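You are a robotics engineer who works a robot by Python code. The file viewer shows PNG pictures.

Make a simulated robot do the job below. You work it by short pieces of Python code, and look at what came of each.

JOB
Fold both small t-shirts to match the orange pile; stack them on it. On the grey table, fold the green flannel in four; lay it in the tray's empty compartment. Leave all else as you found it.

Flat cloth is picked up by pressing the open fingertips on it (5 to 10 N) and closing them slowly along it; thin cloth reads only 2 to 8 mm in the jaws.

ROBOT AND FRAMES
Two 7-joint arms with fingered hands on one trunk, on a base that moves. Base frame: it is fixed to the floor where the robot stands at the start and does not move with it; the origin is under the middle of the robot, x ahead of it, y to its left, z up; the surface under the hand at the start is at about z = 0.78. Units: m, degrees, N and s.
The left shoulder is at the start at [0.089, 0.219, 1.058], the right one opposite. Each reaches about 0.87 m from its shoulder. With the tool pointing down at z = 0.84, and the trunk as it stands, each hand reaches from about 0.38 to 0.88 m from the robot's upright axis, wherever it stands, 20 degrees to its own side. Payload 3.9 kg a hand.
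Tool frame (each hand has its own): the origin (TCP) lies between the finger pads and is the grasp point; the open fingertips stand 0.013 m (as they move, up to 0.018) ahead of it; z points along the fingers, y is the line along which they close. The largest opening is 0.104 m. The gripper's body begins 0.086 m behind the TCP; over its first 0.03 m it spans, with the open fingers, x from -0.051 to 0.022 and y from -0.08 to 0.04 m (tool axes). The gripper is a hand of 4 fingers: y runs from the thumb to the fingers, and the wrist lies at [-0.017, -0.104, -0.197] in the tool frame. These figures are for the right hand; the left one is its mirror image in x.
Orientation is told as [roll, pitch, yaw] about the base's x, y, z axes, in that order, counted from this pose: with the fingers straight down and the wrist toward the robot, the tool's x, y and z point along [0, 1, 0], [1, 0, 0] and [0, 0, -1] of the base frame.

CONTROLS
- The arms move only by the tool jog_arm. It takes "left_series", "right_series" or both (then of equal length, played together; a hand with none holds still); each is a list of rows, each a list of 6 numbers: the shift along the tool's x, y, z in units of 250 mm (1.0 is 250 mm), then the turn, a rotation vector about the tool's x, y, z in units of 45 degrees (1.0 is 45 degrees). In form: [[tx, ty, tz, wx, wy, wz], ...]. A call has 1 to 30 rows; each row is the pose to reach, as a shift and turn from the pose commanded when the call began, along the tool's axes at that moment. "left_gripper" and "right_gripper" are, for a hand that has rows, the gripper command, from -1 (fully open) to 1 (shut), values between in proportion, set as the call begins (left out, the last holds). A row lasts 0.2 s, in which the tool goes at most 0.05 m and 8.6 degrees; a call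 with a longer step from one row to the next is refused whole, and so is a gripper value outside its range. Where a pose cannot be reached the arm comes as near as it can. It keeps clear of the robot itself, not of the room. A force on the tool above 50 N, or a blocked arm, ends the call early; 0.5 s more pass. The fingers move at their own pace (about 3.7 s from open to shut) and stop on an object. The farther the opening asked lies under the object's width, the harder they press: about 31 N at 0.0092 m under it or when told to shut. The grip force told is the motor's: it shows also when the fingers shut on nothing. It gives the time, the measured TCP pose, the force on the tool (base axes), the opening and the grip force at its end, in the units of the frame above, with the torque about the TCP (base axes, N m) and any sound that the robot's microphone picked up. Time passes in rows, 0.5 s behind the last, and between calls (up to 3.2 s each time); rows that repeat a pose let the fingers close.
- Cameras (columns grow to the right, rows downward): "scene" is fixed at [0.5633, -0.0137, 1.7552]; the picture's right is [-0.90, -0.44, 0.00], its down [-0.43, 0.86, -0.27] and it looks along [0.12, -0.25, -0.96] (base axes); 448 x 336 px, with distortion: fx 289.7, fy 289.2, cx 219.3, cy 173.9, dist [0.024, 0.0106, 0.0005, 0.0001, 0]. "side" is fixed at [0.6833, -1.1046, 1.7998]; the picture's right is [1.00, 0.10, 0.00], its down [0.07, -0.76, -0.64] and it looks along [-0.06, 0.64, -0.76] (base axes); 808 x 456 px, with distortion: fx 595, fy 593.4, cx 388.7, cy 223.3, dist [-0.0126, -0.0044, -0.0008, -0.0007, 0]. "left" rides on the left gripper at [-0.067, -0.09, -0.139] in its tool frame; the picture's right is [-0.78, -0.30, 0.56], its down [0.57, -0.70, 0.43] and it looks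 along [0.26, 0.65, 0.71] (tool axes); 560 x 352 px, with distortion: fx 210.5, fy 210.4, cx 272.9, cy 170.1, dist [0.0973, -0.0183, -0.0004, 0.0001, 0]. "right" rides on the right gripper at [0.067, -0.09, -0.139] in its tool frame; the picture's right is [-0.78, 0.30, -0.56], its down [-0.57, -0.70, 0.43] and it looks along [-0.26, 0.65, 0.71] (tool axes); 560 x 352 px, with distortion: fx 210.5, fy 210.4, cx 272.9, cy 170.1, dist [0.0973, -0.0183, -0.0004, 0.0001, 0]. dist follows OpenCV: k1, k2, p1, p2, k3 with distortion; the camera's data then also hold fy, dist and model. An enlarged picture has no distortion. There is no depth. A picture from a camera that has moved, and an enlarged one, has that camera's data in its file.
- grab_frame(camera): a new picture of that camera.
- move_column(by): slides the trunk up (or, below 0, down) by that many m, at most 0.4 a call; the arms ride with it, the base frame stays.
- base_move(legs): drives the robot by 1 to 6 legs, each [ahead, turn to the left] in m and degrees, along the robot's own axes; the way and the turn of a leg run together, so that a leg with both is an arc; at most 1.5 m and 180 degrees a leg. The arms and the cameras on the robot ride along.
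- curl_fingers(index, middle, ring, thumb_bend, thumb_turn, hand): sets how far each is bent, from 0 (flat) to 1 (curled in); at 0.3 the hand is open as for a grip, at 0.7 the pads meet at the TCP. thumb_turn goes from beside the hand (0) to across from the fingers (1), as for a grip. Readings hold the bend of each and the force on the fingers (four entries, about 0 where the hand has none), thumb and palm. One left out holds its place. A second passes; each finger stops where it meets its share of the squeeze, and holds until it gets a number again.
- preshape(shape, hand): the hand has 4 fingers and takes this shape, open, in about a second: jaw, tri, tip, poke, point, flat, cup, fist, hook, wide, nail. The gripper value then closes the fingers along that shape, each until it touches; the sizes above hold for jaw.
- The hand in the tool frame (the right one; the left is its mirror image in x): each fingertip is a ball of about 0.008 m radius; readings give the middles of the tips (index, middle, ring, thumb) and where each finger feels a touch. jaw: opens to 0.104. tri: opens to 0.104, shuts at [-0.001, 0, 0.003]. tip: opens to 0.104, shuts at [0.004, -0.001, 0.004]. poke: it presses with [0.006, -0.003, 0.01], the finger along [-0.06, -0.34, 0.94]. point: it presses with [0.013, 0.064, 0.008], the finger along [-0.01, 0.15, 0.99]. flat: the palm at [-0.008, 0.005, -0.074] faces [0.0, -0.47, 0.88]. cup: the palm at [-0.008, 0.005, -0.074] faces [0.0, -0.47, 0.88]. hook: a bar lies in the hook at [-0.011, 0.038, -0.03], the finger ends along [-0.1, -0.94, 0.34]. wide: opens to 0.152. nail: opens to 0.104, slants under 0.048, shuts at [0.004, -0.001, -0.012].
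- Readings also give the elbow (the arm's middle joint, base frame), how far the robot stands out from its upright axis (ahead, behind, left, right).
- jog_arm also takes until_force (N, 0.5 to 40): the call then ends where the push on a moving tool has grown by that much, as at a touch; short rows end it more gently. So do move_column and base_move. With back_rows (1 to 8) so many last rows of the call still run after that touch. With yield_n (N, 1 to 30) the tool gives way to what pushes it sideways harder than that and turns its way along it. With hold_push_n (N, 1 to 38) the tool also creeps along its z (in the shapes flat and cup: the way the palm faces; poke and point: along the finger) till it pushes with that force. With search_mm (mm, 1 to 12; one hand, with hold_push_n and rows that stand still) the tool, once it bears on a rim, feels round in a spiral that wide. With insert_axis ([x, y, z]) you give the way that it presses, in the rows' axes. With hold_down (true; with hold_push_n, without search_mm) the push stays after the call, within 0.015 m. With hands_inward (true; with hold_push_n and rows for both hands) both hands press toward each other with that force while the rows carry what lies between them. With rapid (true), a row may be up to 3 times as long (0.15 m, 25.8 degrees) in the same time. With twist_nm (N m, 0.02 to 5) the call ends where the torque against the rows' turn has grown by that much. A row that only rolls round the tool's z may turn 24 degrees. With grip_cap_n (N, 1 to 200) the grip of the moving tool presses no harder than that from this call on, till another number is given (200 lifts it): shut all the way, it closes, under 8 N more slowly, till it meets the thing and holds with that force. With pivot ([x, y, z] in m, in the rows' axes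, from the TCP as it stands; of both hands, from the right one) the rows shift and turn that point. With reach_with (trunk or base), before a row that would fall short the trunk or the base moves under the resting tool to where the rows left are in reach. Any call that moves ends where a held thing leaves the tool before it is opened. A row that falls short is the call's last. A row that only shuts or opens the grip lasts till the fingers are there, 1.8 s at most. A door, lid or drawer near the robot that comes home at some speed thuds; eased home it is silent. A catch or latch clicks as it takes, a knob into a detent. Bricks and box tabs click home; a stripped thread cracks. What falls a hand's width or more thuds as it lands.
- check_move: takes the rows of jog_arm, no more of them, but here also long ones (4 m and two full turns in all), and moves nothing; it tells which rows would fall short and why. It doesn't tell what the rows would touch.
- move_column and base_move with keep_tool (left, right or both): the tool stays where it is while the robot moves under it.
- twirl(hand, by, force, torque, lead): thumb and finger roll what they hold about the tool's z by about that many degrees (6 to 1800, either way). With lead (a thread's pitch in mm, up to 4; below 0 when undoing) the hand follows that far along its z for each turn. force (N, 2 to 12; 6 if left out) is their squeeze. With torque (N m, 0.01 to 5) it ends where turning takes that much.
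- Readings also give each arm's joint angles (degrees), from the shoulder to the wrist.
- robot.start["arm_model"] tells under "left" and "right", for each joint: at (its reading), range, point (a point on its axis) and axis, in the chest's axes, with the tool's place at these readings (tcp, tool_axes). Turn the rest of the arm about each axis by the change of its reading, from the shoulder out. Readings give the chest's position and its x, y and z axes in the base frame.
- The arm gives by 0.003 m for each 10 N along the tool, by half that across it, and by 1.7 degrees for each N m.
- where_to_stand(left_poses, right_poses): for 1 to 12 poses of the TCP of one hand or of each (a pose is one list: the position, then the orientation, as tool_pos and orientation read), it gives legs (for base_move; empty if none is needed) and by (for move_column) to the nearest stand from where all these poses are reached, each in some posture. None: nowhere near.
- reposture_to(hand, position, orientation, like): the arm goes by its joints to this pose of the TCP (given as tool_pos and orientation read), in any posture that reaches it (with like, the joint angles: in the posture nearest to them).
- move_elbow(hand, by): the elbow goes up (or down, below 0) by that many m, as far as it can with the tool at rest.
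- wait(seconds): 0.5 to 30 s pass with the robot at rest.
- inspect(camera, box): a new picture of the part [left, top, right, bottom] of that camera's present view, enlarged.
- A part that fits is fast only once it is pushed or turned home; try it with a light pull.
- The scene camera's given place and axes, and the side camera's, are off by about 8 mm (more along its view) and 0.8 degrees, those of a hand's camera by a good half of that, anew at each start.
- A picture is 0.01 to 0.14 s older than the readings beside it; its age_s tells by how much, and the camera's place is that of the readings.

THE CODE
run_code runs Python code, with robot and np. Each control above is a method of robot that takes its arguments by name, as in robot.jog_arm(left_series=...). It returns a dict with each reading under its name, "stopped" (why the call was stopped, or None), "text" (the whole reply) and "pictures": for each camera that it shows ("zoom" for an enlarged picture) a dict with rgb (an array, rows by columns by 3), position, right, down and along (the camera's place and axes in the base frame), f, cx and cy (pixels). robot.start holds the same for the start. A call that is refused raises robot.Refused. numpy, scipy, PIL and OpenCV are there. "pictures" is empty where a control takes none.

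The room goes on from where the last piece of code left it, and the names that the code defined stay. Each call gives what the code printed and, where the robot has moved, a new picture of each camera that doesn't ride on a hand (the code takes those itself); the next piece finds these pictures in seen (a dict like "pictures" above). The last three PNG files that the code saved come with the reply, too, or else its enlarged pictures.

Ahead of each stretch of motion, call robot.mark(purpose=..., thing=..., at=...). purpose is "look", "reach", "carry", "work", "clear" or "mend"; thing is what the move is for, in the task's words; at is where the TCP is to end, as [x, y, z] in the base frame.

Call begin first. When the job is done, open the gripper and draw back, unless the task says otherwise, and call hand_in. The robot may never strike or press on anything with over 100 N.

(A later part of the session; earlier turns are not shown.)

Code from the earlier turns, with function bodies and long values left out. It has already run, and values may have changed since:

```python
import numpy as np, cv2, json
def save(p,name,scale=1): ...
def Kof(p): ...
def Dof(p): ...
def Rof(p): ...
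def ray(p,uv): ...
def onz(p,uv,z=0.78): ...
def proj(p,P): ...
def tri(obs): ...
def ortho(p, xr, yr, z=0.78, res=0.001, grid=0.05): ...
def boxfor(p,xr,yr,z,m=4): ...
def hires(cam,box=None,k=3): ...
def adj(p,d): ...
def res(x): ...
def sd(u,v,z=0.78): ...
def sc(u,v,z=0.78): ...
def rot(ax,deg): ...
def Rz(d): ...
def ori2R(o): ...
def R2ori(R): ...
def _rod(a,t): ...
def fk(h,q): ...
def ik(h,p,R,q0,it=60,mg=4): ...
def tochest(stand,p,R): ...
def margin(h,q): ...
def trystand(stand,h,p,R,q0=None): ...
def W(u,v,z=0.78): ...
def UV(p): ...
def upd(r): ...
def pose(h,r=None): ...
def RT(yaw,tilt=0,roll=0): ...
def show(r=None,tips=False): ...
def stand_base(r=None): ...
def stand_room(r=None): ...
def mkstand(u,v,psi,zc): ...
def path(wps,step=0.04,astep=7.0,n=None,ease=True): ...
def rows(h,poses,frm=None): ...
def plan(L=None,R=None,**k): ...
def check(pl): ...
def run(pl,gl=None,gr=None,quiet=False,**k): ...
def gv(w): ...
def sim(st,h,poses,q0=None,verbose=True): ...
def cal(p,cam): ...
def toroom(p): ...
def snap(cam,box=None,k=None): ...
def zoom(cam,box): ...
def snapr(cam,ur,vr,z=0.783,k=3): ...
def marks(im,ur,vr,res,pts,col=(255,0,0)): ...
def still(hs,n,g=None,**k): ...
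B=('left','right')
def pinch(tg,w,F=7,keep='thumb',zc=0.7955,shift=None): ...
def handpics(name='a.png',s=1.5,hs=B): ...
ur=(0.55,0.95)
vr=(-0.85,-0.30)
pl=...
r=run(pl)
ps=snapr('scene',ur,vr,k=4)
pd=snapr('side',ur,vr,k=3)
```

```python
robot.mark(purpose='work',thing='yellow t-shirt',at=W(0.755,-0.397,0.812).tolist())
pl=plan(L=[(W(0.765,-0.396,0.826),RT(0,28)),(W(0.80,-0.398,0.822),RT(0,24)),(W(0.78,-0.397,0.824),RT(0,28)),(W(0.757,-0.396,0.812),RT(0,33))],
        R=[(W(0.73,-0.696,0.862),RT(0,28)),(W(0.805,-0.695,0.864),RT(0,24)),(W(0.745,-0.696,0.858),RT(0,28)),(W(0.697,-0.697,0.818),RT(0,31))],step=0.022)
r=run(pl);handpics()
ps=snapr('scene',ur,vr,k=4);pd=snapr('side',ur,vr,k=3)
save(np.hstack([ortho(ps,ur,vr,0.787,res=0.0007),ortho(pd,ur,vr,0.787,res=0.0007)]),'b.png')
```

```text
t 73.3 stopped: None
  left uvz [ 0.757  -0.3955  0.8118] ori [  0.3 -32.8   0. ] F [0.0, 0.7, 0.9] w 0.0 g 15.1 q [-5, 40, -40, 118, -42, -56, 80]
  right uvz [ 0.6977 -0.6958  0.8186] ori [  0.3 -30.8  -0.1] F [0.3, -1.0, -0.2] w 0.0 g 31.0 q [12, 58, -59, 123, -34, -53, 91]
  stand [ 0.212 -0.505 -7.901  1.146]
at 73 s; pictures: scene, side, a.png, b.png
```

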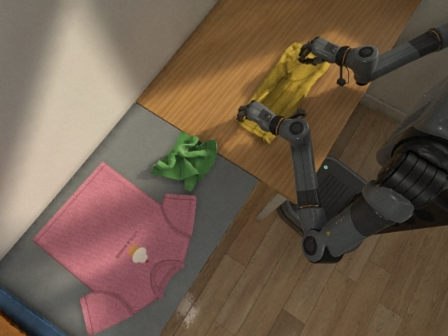

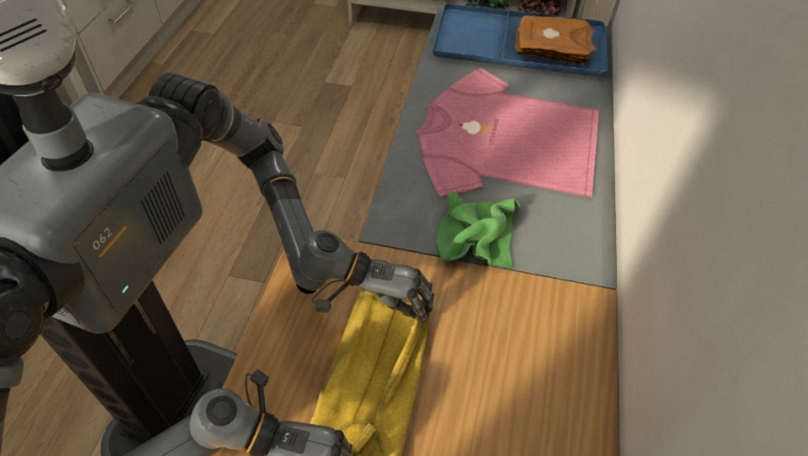

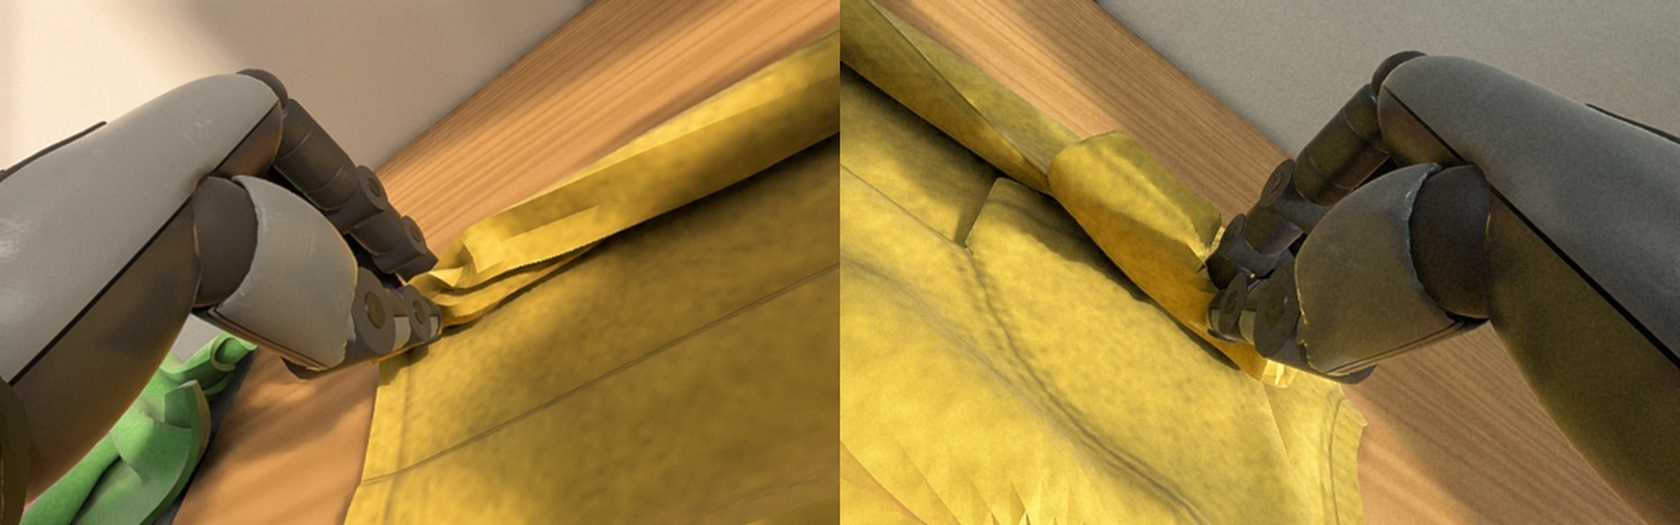

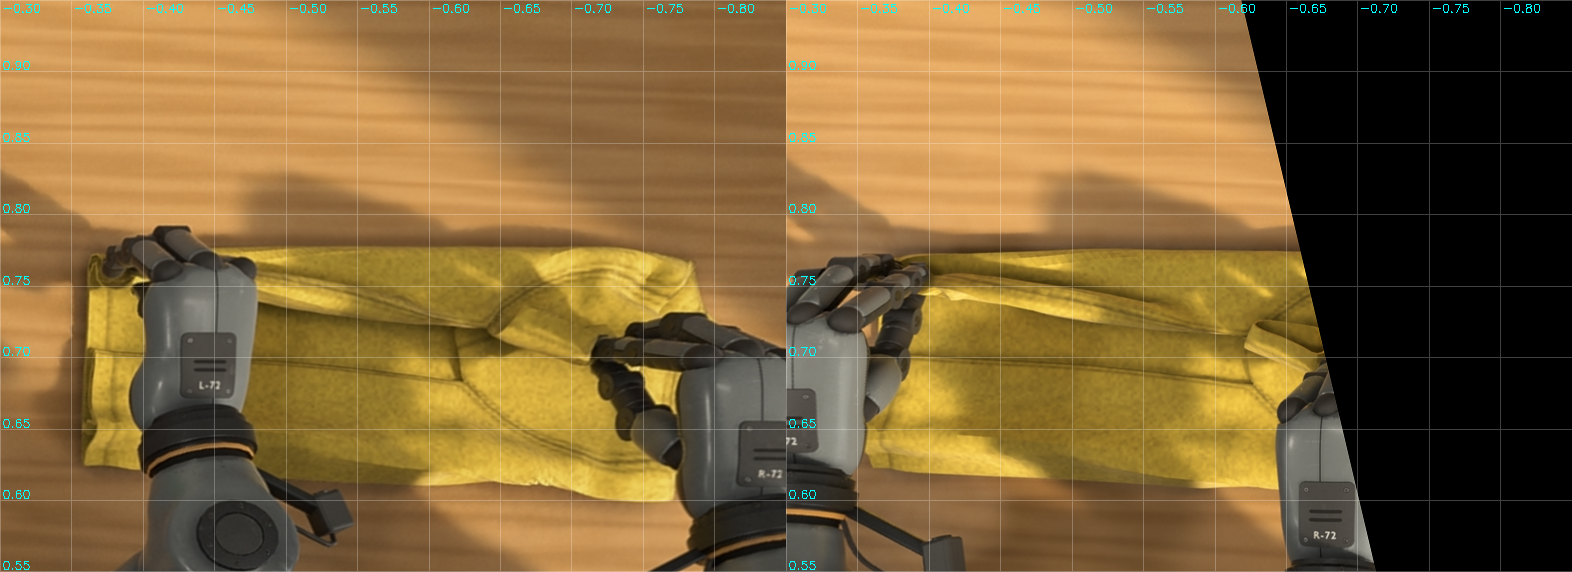

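```python
robot.mark(purpose='clear',thing='yellow t-shirt',at=W(0.70,-0.396,0.86).tolist())
r=still(B,4,g=gv(0.025))
pl=plan(L=[(W(0.74,-0.396,0.813),RT(0,18)),(W(0.712,-0.396,0.813),RT(0,5)),(W(0.695,-0.39,0.83),RT(-5,0)),(W(0.69,-0.37,0.87),RT(-25,0))],
        R=[(W(0.675,-0.696,0.819),RT(0,18)),(W(0.64,-0.696,0.819),RT(0,5)),(W(0.63,-0.70,0.838),RT(5,0)),(W(0.66,-0.70,0.88),RT(25,0))],step=0.02)
check(pl);r=run(pl)
ps=snapr('scene',ur,vr,k=4);pd=snapr('side',ur,vr,k=3)
save(np.hstack([ortho(ps,ur,vr,0.787,res=0.0007),ortho(pd,ur,vr,0.787,res=0.0007)]),'b.png')
save(np.hstack([snap('left')['rgb'],snap('right')['rgb']]),'a.png',1.5)
```

```text
every row is in reach
left fingertips at the last pose, as now bent (base frame): [[0.645, -0.48, 0.866], [0.655, -0.463, 0.866], [0.666, -0.446, 0.869], [0.614, -0.45, 0.867]]
right fingertips at the last pose, as now bent (base frame): [[0.573, -0.77, 0.875], [0.58, -0.789, 0.875], [0.586, -0.808, 0.878], [0.536, -0.791, 0.876]]
t 78.2 stopped: None
  left uvz [ 0.69   -0.3694  0.8703] ori [ -0.   -0.4 -25.3] F [-0.2, 0.0, 0.2] w 0.0244 g 0.1 q [-1, 56, -20, 142, 32, -74, 35]
  right uvz [ 0.6593 -0.7003  0.8787] ori [ 0.1  0.  24.9] F [0.1, -0.3, 0.0] w 0.0253 g 0.0 q [33, 77, -52, 139, 44, -55, 45]
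  stand [ 0.212 -0.504 -7.907  1.146]
at 78 s; pictures: scene, side, b.png, a.png
```

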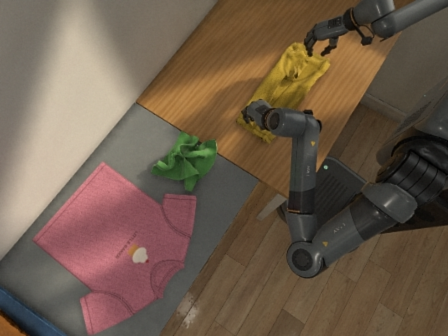

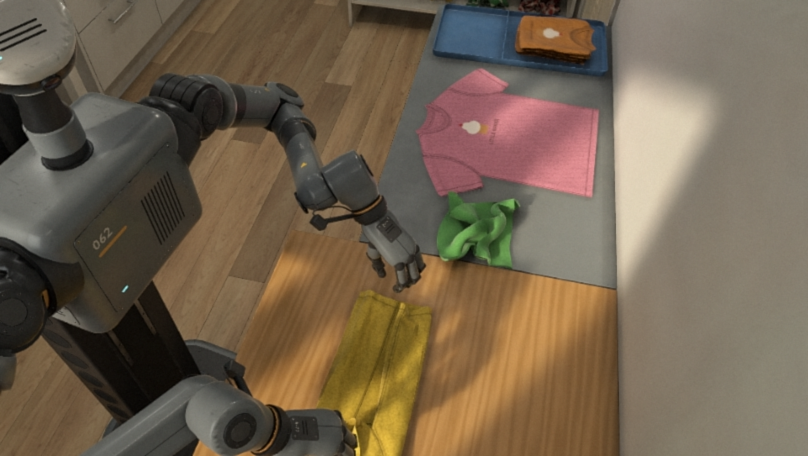

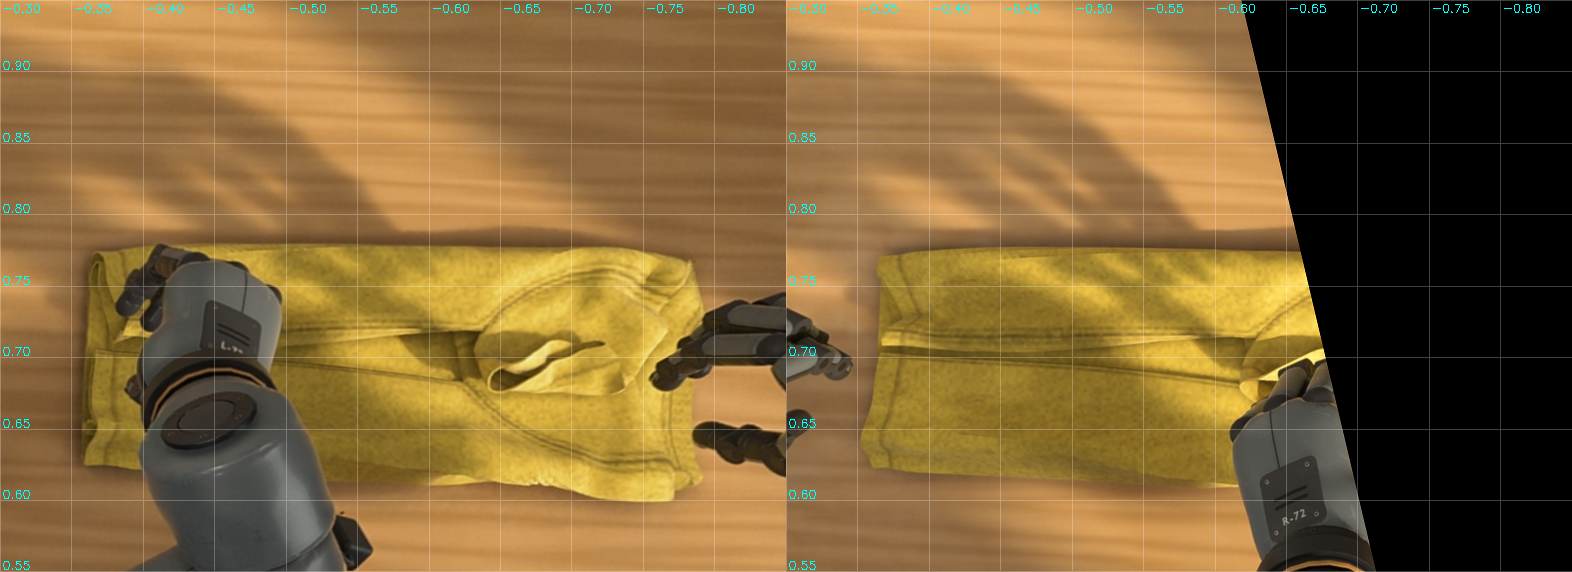

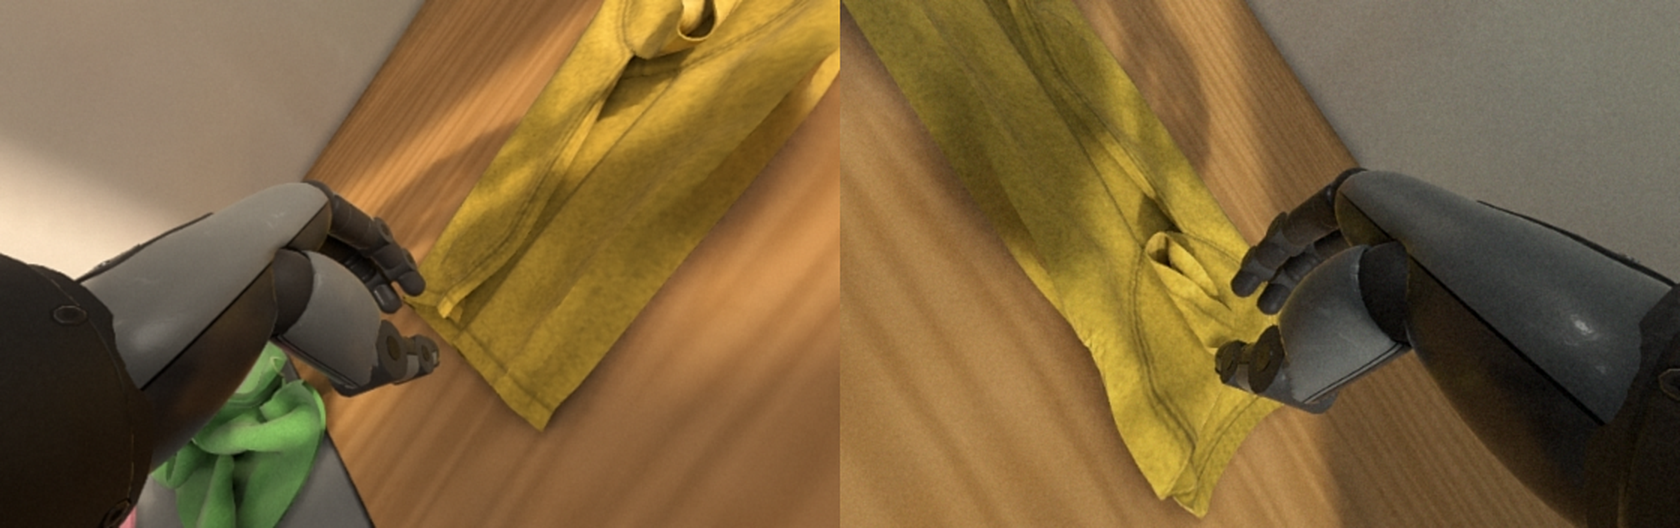

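```python
robot.mark(purpose='work',thing='yellow t-shirt',at=W(0.645,-0.668,0.818).tolist())
pl=plan(R=[(W(0.735,-0.675,0.855),RT(55)),(W(0.742,-0.668,0.822),RT(65)),(W(0.70,-0.668,0.816),RT(70)),(W(0.645,-0.668,0.814),RT(75)),(W(0.635,-0.655,0.845),RT(78))],step=0.028)
check(pl);r=run(pl)
robot.mark(purpose='reach',thing='yellow t-shirt',at=W(0.645,-0.399,0.797).tolist())
pl=plan(L=[(W(0.665,-0.38,0.868),RT(-60)),(W(0.648,-0.395,0.85),RT(-85)),(W(0.644,-0.399,0.822),RT(-90))],
        R=[(W(0.70,-0.54,0.872),RT(84)),(W(0.748,-0.42,0.855),RT(90)),(W(0.75,-0.402,0.822),RT(90))])
check(pl)
```

```text
every row is in reach
right fingertips at the last pose, as now bent (base frame): [[0.537, -0.715, 0.841], [0.556, -0.72, 0.842], [0.575, -0.727, 0.845], [0.531, -0.757, 0.842]]
t 81.2 stopped: None
  left uvz [ 0.6897 -0.3698  0.8702] ori [ -0.   -0.4 -25.3] F [-0.2, 0.0, 0.3] w 0.0244 g 0.0 q [-1, 56, -20, 142, 32, -74, 35]
  right uvz [ 0.6343 -0.6557  0.8452] ori [-0.5  0.2 78.1] F [0.1, -0.4, -0.4] w 0.0253 g 0.0 q [45, 72, -58, 129, 89, -50, -26]
  stand [ 0.212 -0.504 -7.901  1.145]
every row is in reach
left fingertips at the last pose, as now bent (base frame): [[0.571, -0.503, 0.818], [0.591, -0.505, 0.818], [0.611, -0.508, 0.821], [0.586, -0.463, 0.819]]
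right fingertips at the last pose, as now bent (base frame): [[0.681, -0.479, 0.819], [0.701, -0.481, 0.819], [0.721, -0.484, 0.822], [0.684, -0.522, 0.82]]
at 81 s; pictures: scene, side
```

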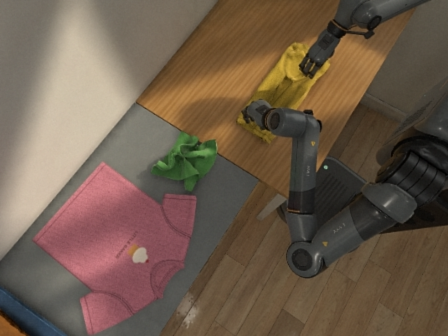

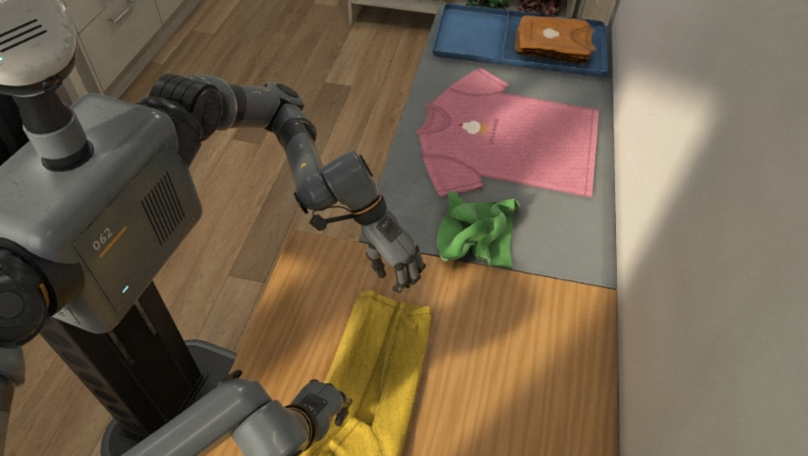

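```python
ur=(0.52,0.92)
ps=snapr('scene',ur,vr,k=4);pd=snapr('side',ur,vr,k=3)
save(np.hstack([ortho(ps,ur,vr,0.787,res=0.0007),ortho(pd,ur,vr,0.787,res=0.0007)]),'b.png')
save(np.hstack([snap('left')['rgb'],snap('right')['rgb']]),'a.png',1.5)
```

```text
at 81 s; pictures: b.png, a.png
```

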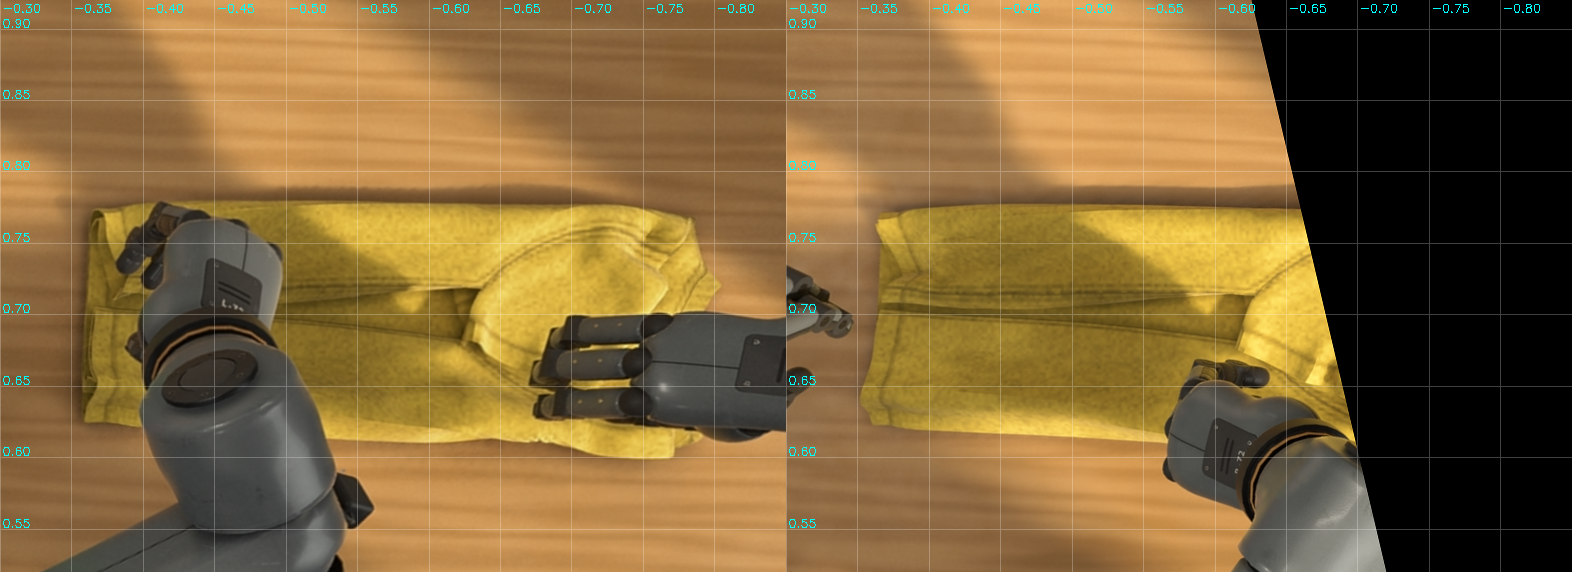

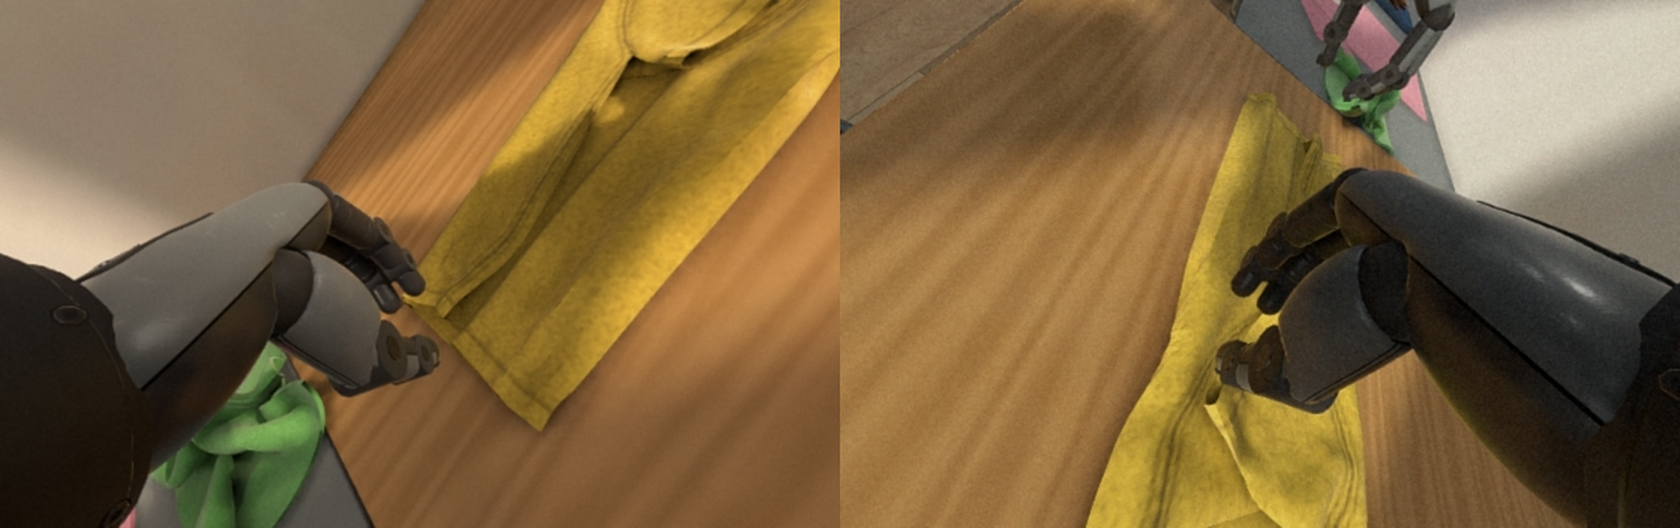

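```python
pl=plan(L=[(W(0.665,-0.38,0.868),RT(-60)),(W(0.648,-0.392,0.85),RT(-85)),(W(0.645,-0.394,0.818),RT(-90))],
        R=[(W(0.70,-0.54,0.872),RT(84)),(W(0.748,-0.42,0.855),RT(90)),(W(0.75,-0.399,0.818),RT(90))])
r=run(pl,gl=gv(0.044),gr=gv(0.044),grip_cap_n=15)
r=pinch({'left':(0.645,-0.394,RT(-90)),'right':(0.75,-0.399,RT(90))},0.044,keep=None,zc=0.797);show(r,True)
handpics()
```

```text
t 84.1 stopped: None
  left uvz [ 0.6452 -0.3934  0.8177] ori [ -0.4   0.  -89.8] F [-0.2, 0.1, 0.2] w 0.0431 g 0.1 q [7, 62, -22, 131, 82, -68, -37]
  right uvz [ 0.7498 -0.398   0.8183] ori [ 0.3 -0.1 90.1] F [0.3, -0.6, -0.2] w 0.0418 g 0.0 q [68, 16, -68, 78, 88, -56, -33]
  stand [ 0.212 -0.504 -7.907  1.146]
t 85.8 stopped: None
  left uvz [ 0.6446 -0.395   0.7975] ori [  0.6  -0.2 -89.8] F [0.2, 1.1, 7.3] w 0.0447 g 0.0 q [6, 61, -24, 129, 79, -65, -39]
  right uvz [ 0.7496 -0.3984  0.7942] ori [-0.4 -0.4 90.1] F [0.3, -1.8, 7.8] w 0.0444 g 0.1 q [66, 15, -69, 75, 86, -54, -35]
  stand [ 0.21  -0.505 -7.912  1.146]
t 90.3 stopped: None
  left uvz [ 0.6446 -0.3952  0.7977] ori [  0.7  -0.2 -89.8] F [1.0, -0.2, 6.7] w 0.0 g 15.1 q [6, 61, -24, 129, 79, -65, -39]
  right uvz [ 0.7491 -0.3981  0.795 ] ori [-0.4 -0.2 90.1] F [-0.2, -0.7, 7.4] w 0.0 g 15.4 q [66, 15, -69, 76, 86, -54, -34]
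  stand [ 0.21  -0.505 -7.907  1.146]
t 90.3 stopped: None
  left uvz [ 0.6446 -0.3952  0.7977] ori [  0.7  -0.2 -89.8] F [1.0, -0.2, 6.7] w 0.0 g 15.1 q [6, 61, -24, 129, 79, -65, -39]
     tips [[-0.0067, 0.0034, 0.0039], [0.0105, 0.0088, 0.0037], [0.0291, 0.0006, 0.0009], [0.0025, -0.0119, 0.0032]] [0.0, 0.0, 0.1, 0.1, 0.0, 0.1]
  right uvz [ 0.7491 -0.3981  0.795 ] ori [-0.4 -0.2 90.1] F [-0.2, -0.7, 7.4] w 0.0 g 15.4 q [66, 15, -69, 76, 86, -54, -34]
     tips [[0.0063, 0.0077, 0.0046], [-0.0106, 0.0079, 0.0047], [-0.0283, -0.0001, 0.0011], [-0.0002, -0.0111, 0.0028]] [0.0, 0.0, 0.0, 0.0, 0.1, 0.1]
  stand [ 0.21  -0.505 -7.907  1.146]
at 90 s; pictures: scene, side, a.png
```

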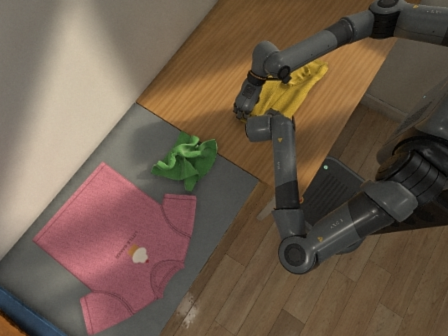

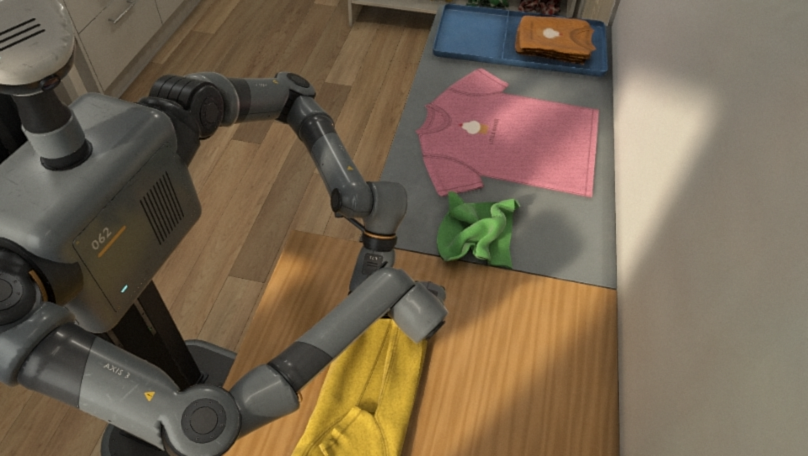

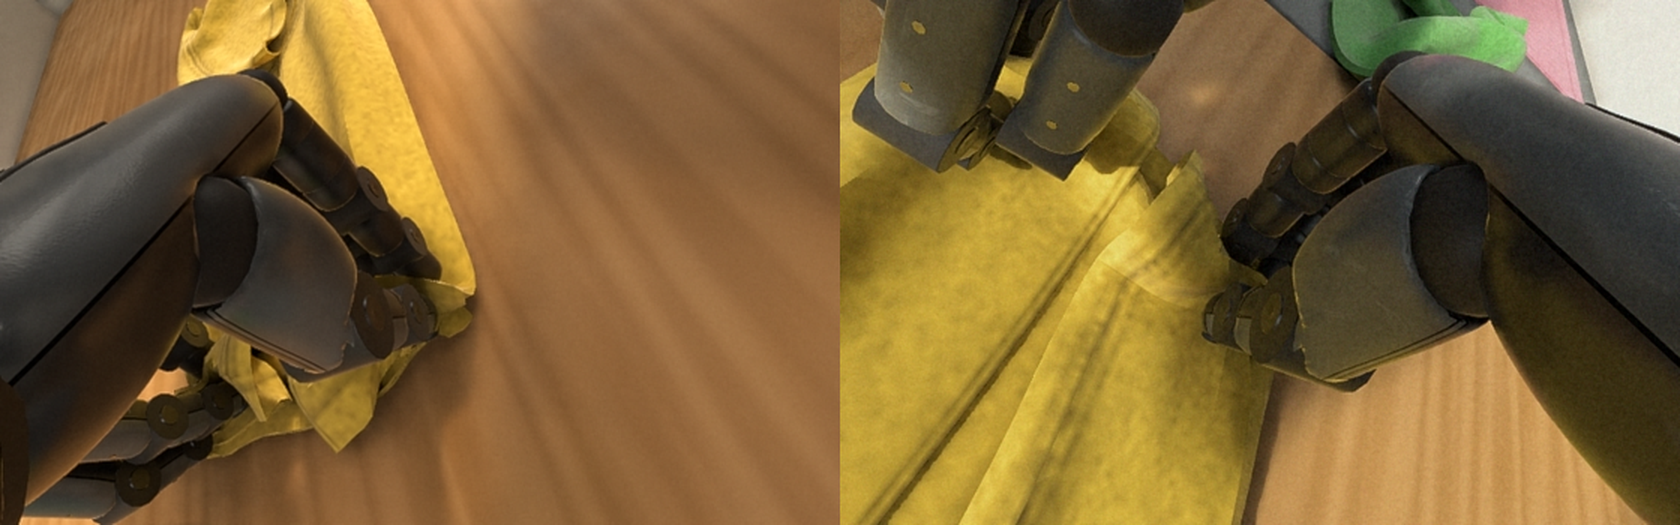

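```python
robot.mark(purpose='work',thing='yellow t-shirt',at=W(0.635,-0.71,0.825).tolist())
arc=[(-0.405,0.835,2),(-0.46,0.895,7),(-0.55,0.915,14)]
pl=plan(L=[(W(0.645-0.002*i,v,z+0.002),RT(-90,-t)) for i,(v,z,t) in enumerate(arc)],R=[(W(0.75-0.001*i,v-0.003,z),RT(90,t)) for i,(v,z,t) in enumerate(arc)],step=0.025)
check(pl);r=run(pl)
ps=snapr('scene',ur,vr,k=4);pd=snapr('side',ur,vr,k=3)
save(np.hstack([ortho(ps,ur,vr,0.787,res=0.0007),ortho(snap('left',k=2),ur,vr,0.787,res=0.0007)]),'b.png')
save(np.hstack([snap('left')['rgb'],snap('right')['rgb']]),'a.png',1.5)
```

```text
every row is in reach
left fingertips at the last pose, as now bent (base frame): [[0.552, -0.634, 0.908], [0.569, -0.642, 0.906], [0.588, -0.638, 0.911], [0.563, -0.621, 0.912]]
right fingertips at the last pose, as now bent (base frame): [[0.66, -0.642, 0.91], [0.678, -0.644, 0.909], [0.695, -0.655, 0.911], [0.664, -0.661, 0.906]]
t 93.1 stopped: None
  left uvz [ 0.6417 -0.5499  0.9129] ori [ -0.4  14.2 -90.6] F [0.4, 0.0, 0.1] w 0.0 g 15.1 q [46, 41, -45, 126, 71, -89, -3]
  right uvz [ 0.7493 -0.5537  0.9117] ori [  0.2 -13.7  90. ] F [0.0, -0.3, -0.5] w 0.0 g 15.4 q [56, 43, -48, 97, 105, -64, -46]
  stand [ 0.212 -0.504 -7.901  1.146]
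at 93 s; pictures: scene, side, b.png, a.png
```

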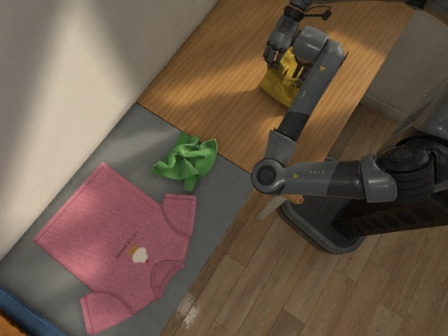

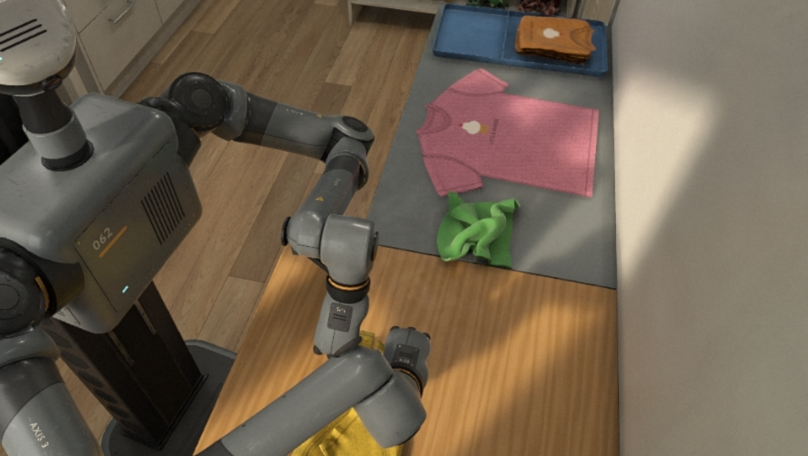

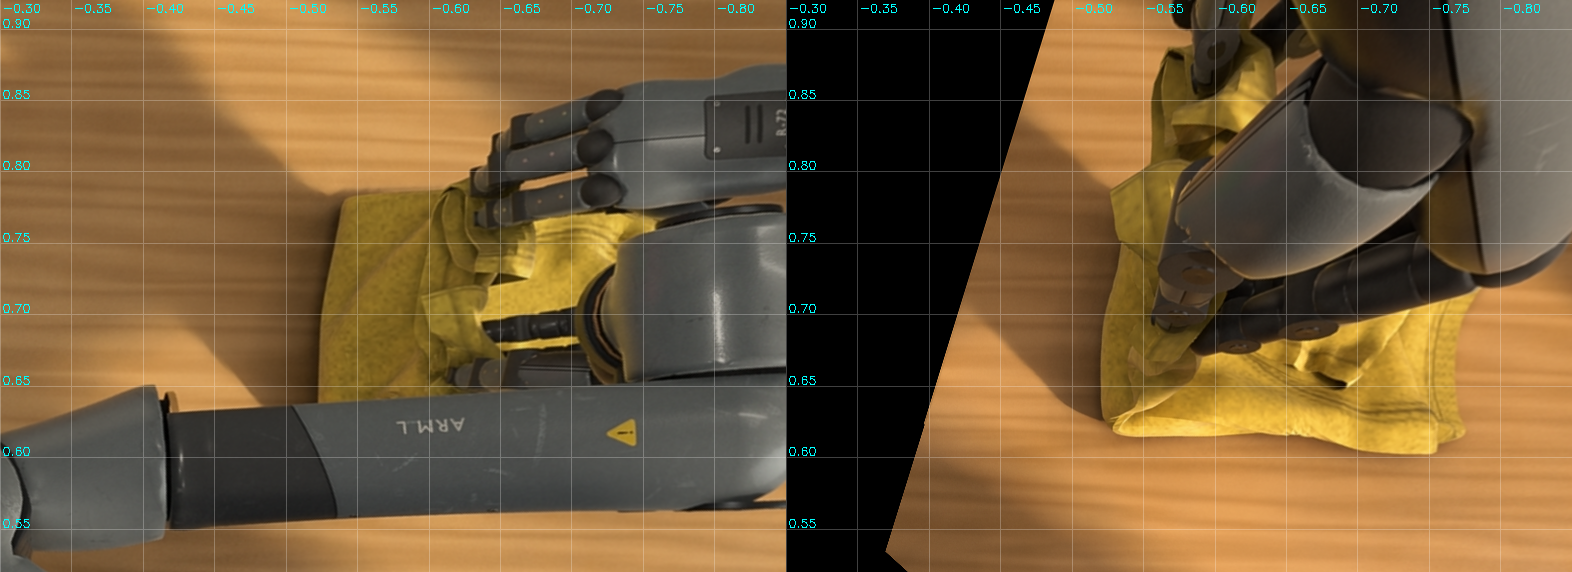

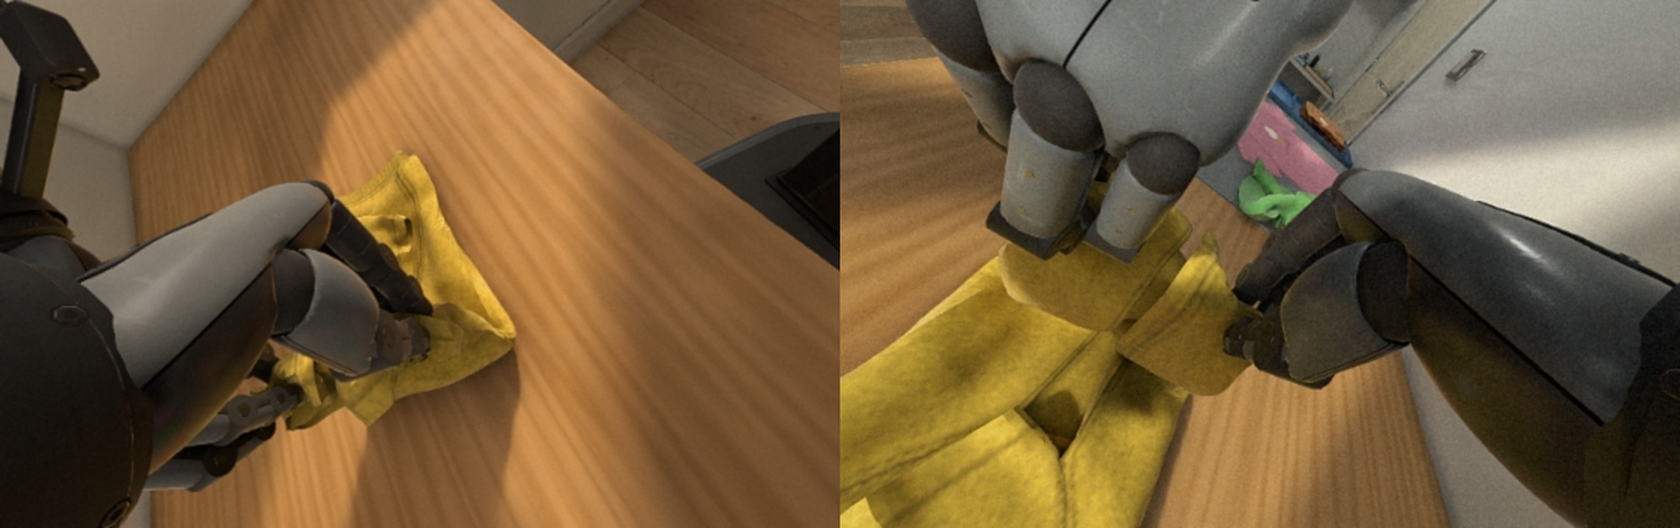

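```python
arc=[(-0.64,0.892,22),(-0.705,0.83,30)]
pl=plan(L=[(W(0.638-0.003*i,v+0.003,z),RT(-90,-t)) for i,(v,z,t) in enumerate(arc)],R=[(W(0.746-0.002*i,v-0.004,z),RT(90,t)) for i,(v,z,t) in enumerate(arc)],step=0.025)
check(pl);r=run(pl)
ps=snapr('scene',ur,vr,k=4);pd=snapr('side',ur,vr,k=3)
save(np.hstack([ortho(ps,ur,vr,0.795,res=0.0007),ortho(snap('left',k=2),ur,vr,0.795,res=0.0007)]),'b.png')
save(np.hstack([snap('left')['rgb'],snap('right')['rgb']]),'a.png',1.5)
```

```text
every row is in reach
left fingertips at the last pose, as now bent (base frame): [[0.525, -0.782, 0.825], [0.542, -0.79, 0.821], [0.561, -0.787, 0.828], [0.536, -0.771, 0.833]]
right fingertips at the last pose, as now bent (base frame): [[0.633, -0.794, 0.829], [0.651, -0.797, 0.829], [0.668, -0.808, 0.829], [0.638, -0.812, 0.822]]
t 95.8 stopped: None
  left uvz [ 0.6348 -0.7022  0.83  ] ori [  0.  30. -90.] F [0.4, 0.1, 0.2] w 0.0 g 15.2 q [64, 9, -67, 88, 62, -89, 3]
  right uvz [ 0.743  -0.7091  0.8292] ori [  0.3 -30.2  89.6] F [-0.1, 0.4, -0.8] w 0.0 g 14.7 q [38, 48, -35, 78, 125, -76, -82]
  stand [ 0.212 -0.505 -7.907  1.146]
at 98 s; pictures: scene, side, b.png, a.png
```

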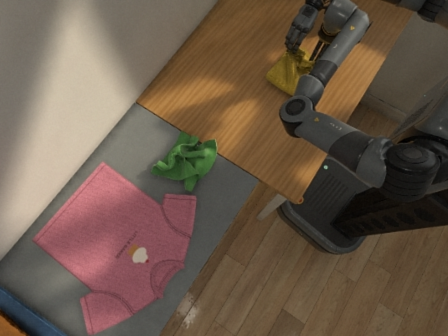

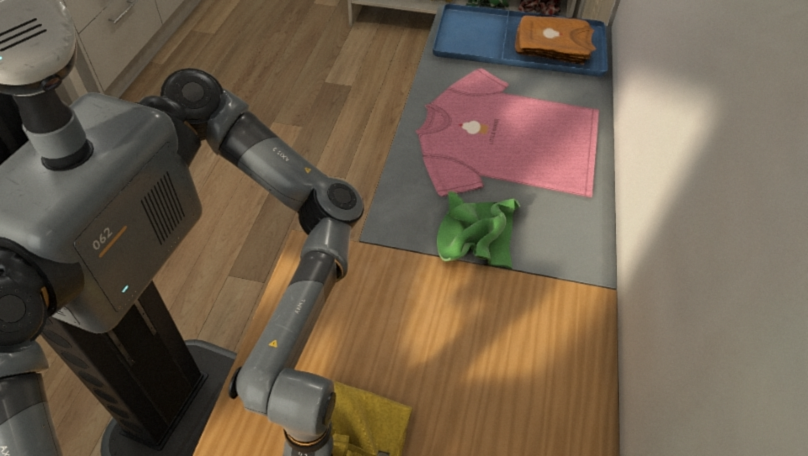

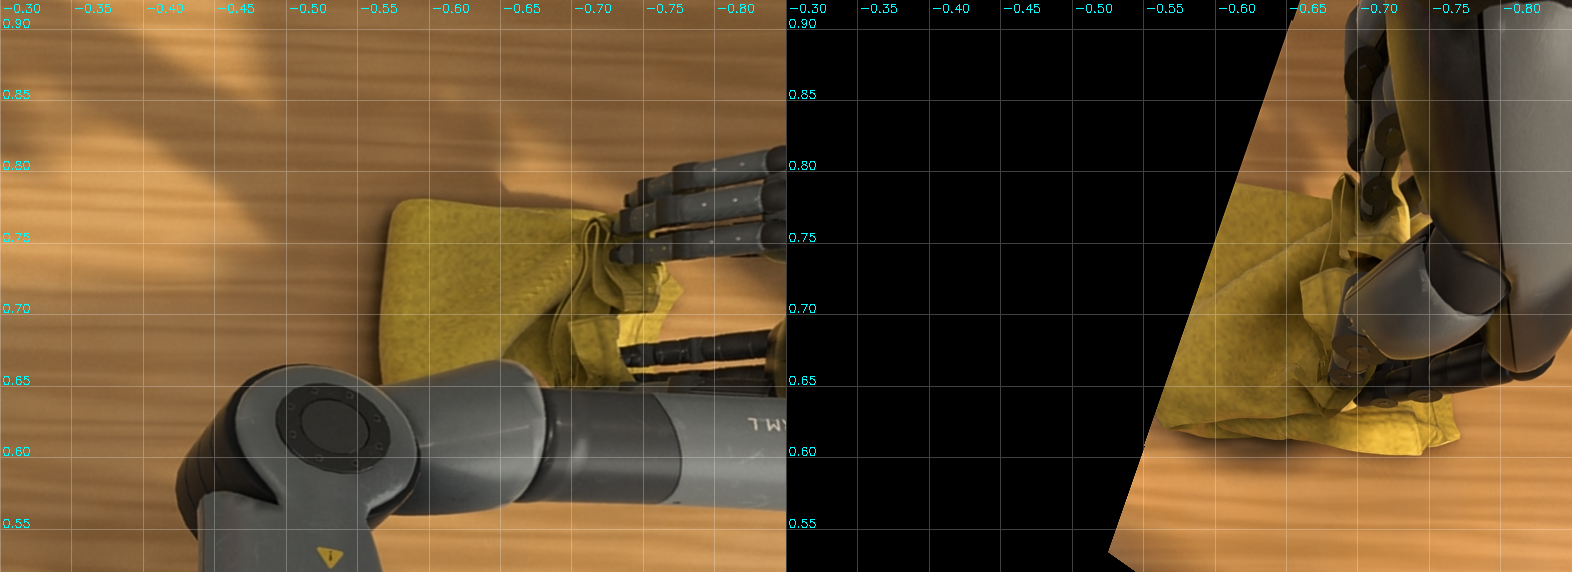

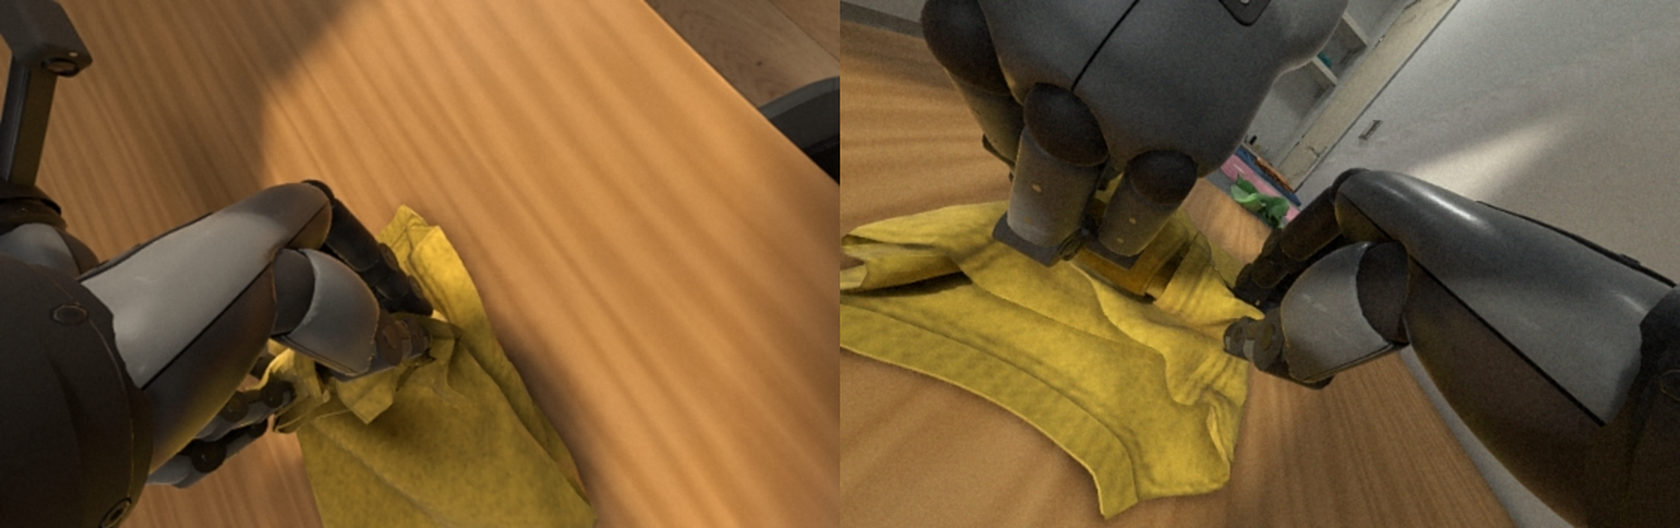

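```python
robot.mark(purpose='clear',thing='yellow t-shirt',at=W(0.635,-0.77,0.88).tolist())
r=still(B,4,g=gv(0.025))
br=[(-0.722,0.827,17),(-0.755,0.822,5),(-0.778,0.83,0),(-0.785,0.88,0)]
pl=plan(L=[(W(0.635,v+0.002,z),RT(-90,-t)) for v,z,t in br],R=[(W(0.743,v-0.003,z),RT(90,t)) for v,z,t in br],step=0.02)
check(pl);r=run(pl)
ps=snapr('scene',ur,vr,k=4)
save(np.hstack([ortho(ps,ur,vr,0.795,res=0.0007),ortho(snap('right',k=2),ur,vr,0.795,res=0.0007)]),'b.png')
save(np.hstack([snap('left')['rgb'],snap('right')['rgb']]),'a.png',1.5)
```

```text
every row is in reach
left fingertips at the last pose, as now bent (base frame): [[0.51, -0.883, 0.876], [0.53, -0.885, 0.875], [0.55, -0.887, 0.879], [0.525, -0.842, 0.877]]
right fingertips at the last pose, as now bent (base frame): [[0.622, -0.861, 0.878], [0.642, -0.863, 0.877], [0.662, -0.867, 0.88], [0.625, -0.903, 0.878]]
t 102.3 stopped: None
  left uvz [ 0.6355 -0.7834  0.8801] ori [  0.    0.  -89.9] F [-0.1, 0.1, 0.3] w 0.0266 g 0.1 q [60, 13, -62, 96, 59, -66, 3]
  right uvz [ 0.7429 -0.7877  0.8802] ori [ 0.  -0.1 90.1] F [0.1, -0.7, -0.3] w 0.0262 g 0.0 q [49, 61, -43, 92, 109, -79, -65]
  stand [ 0.212 -0.504 -7.907  1.146]
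at 102 s; pictures: scene, side, b.png, a.png
```

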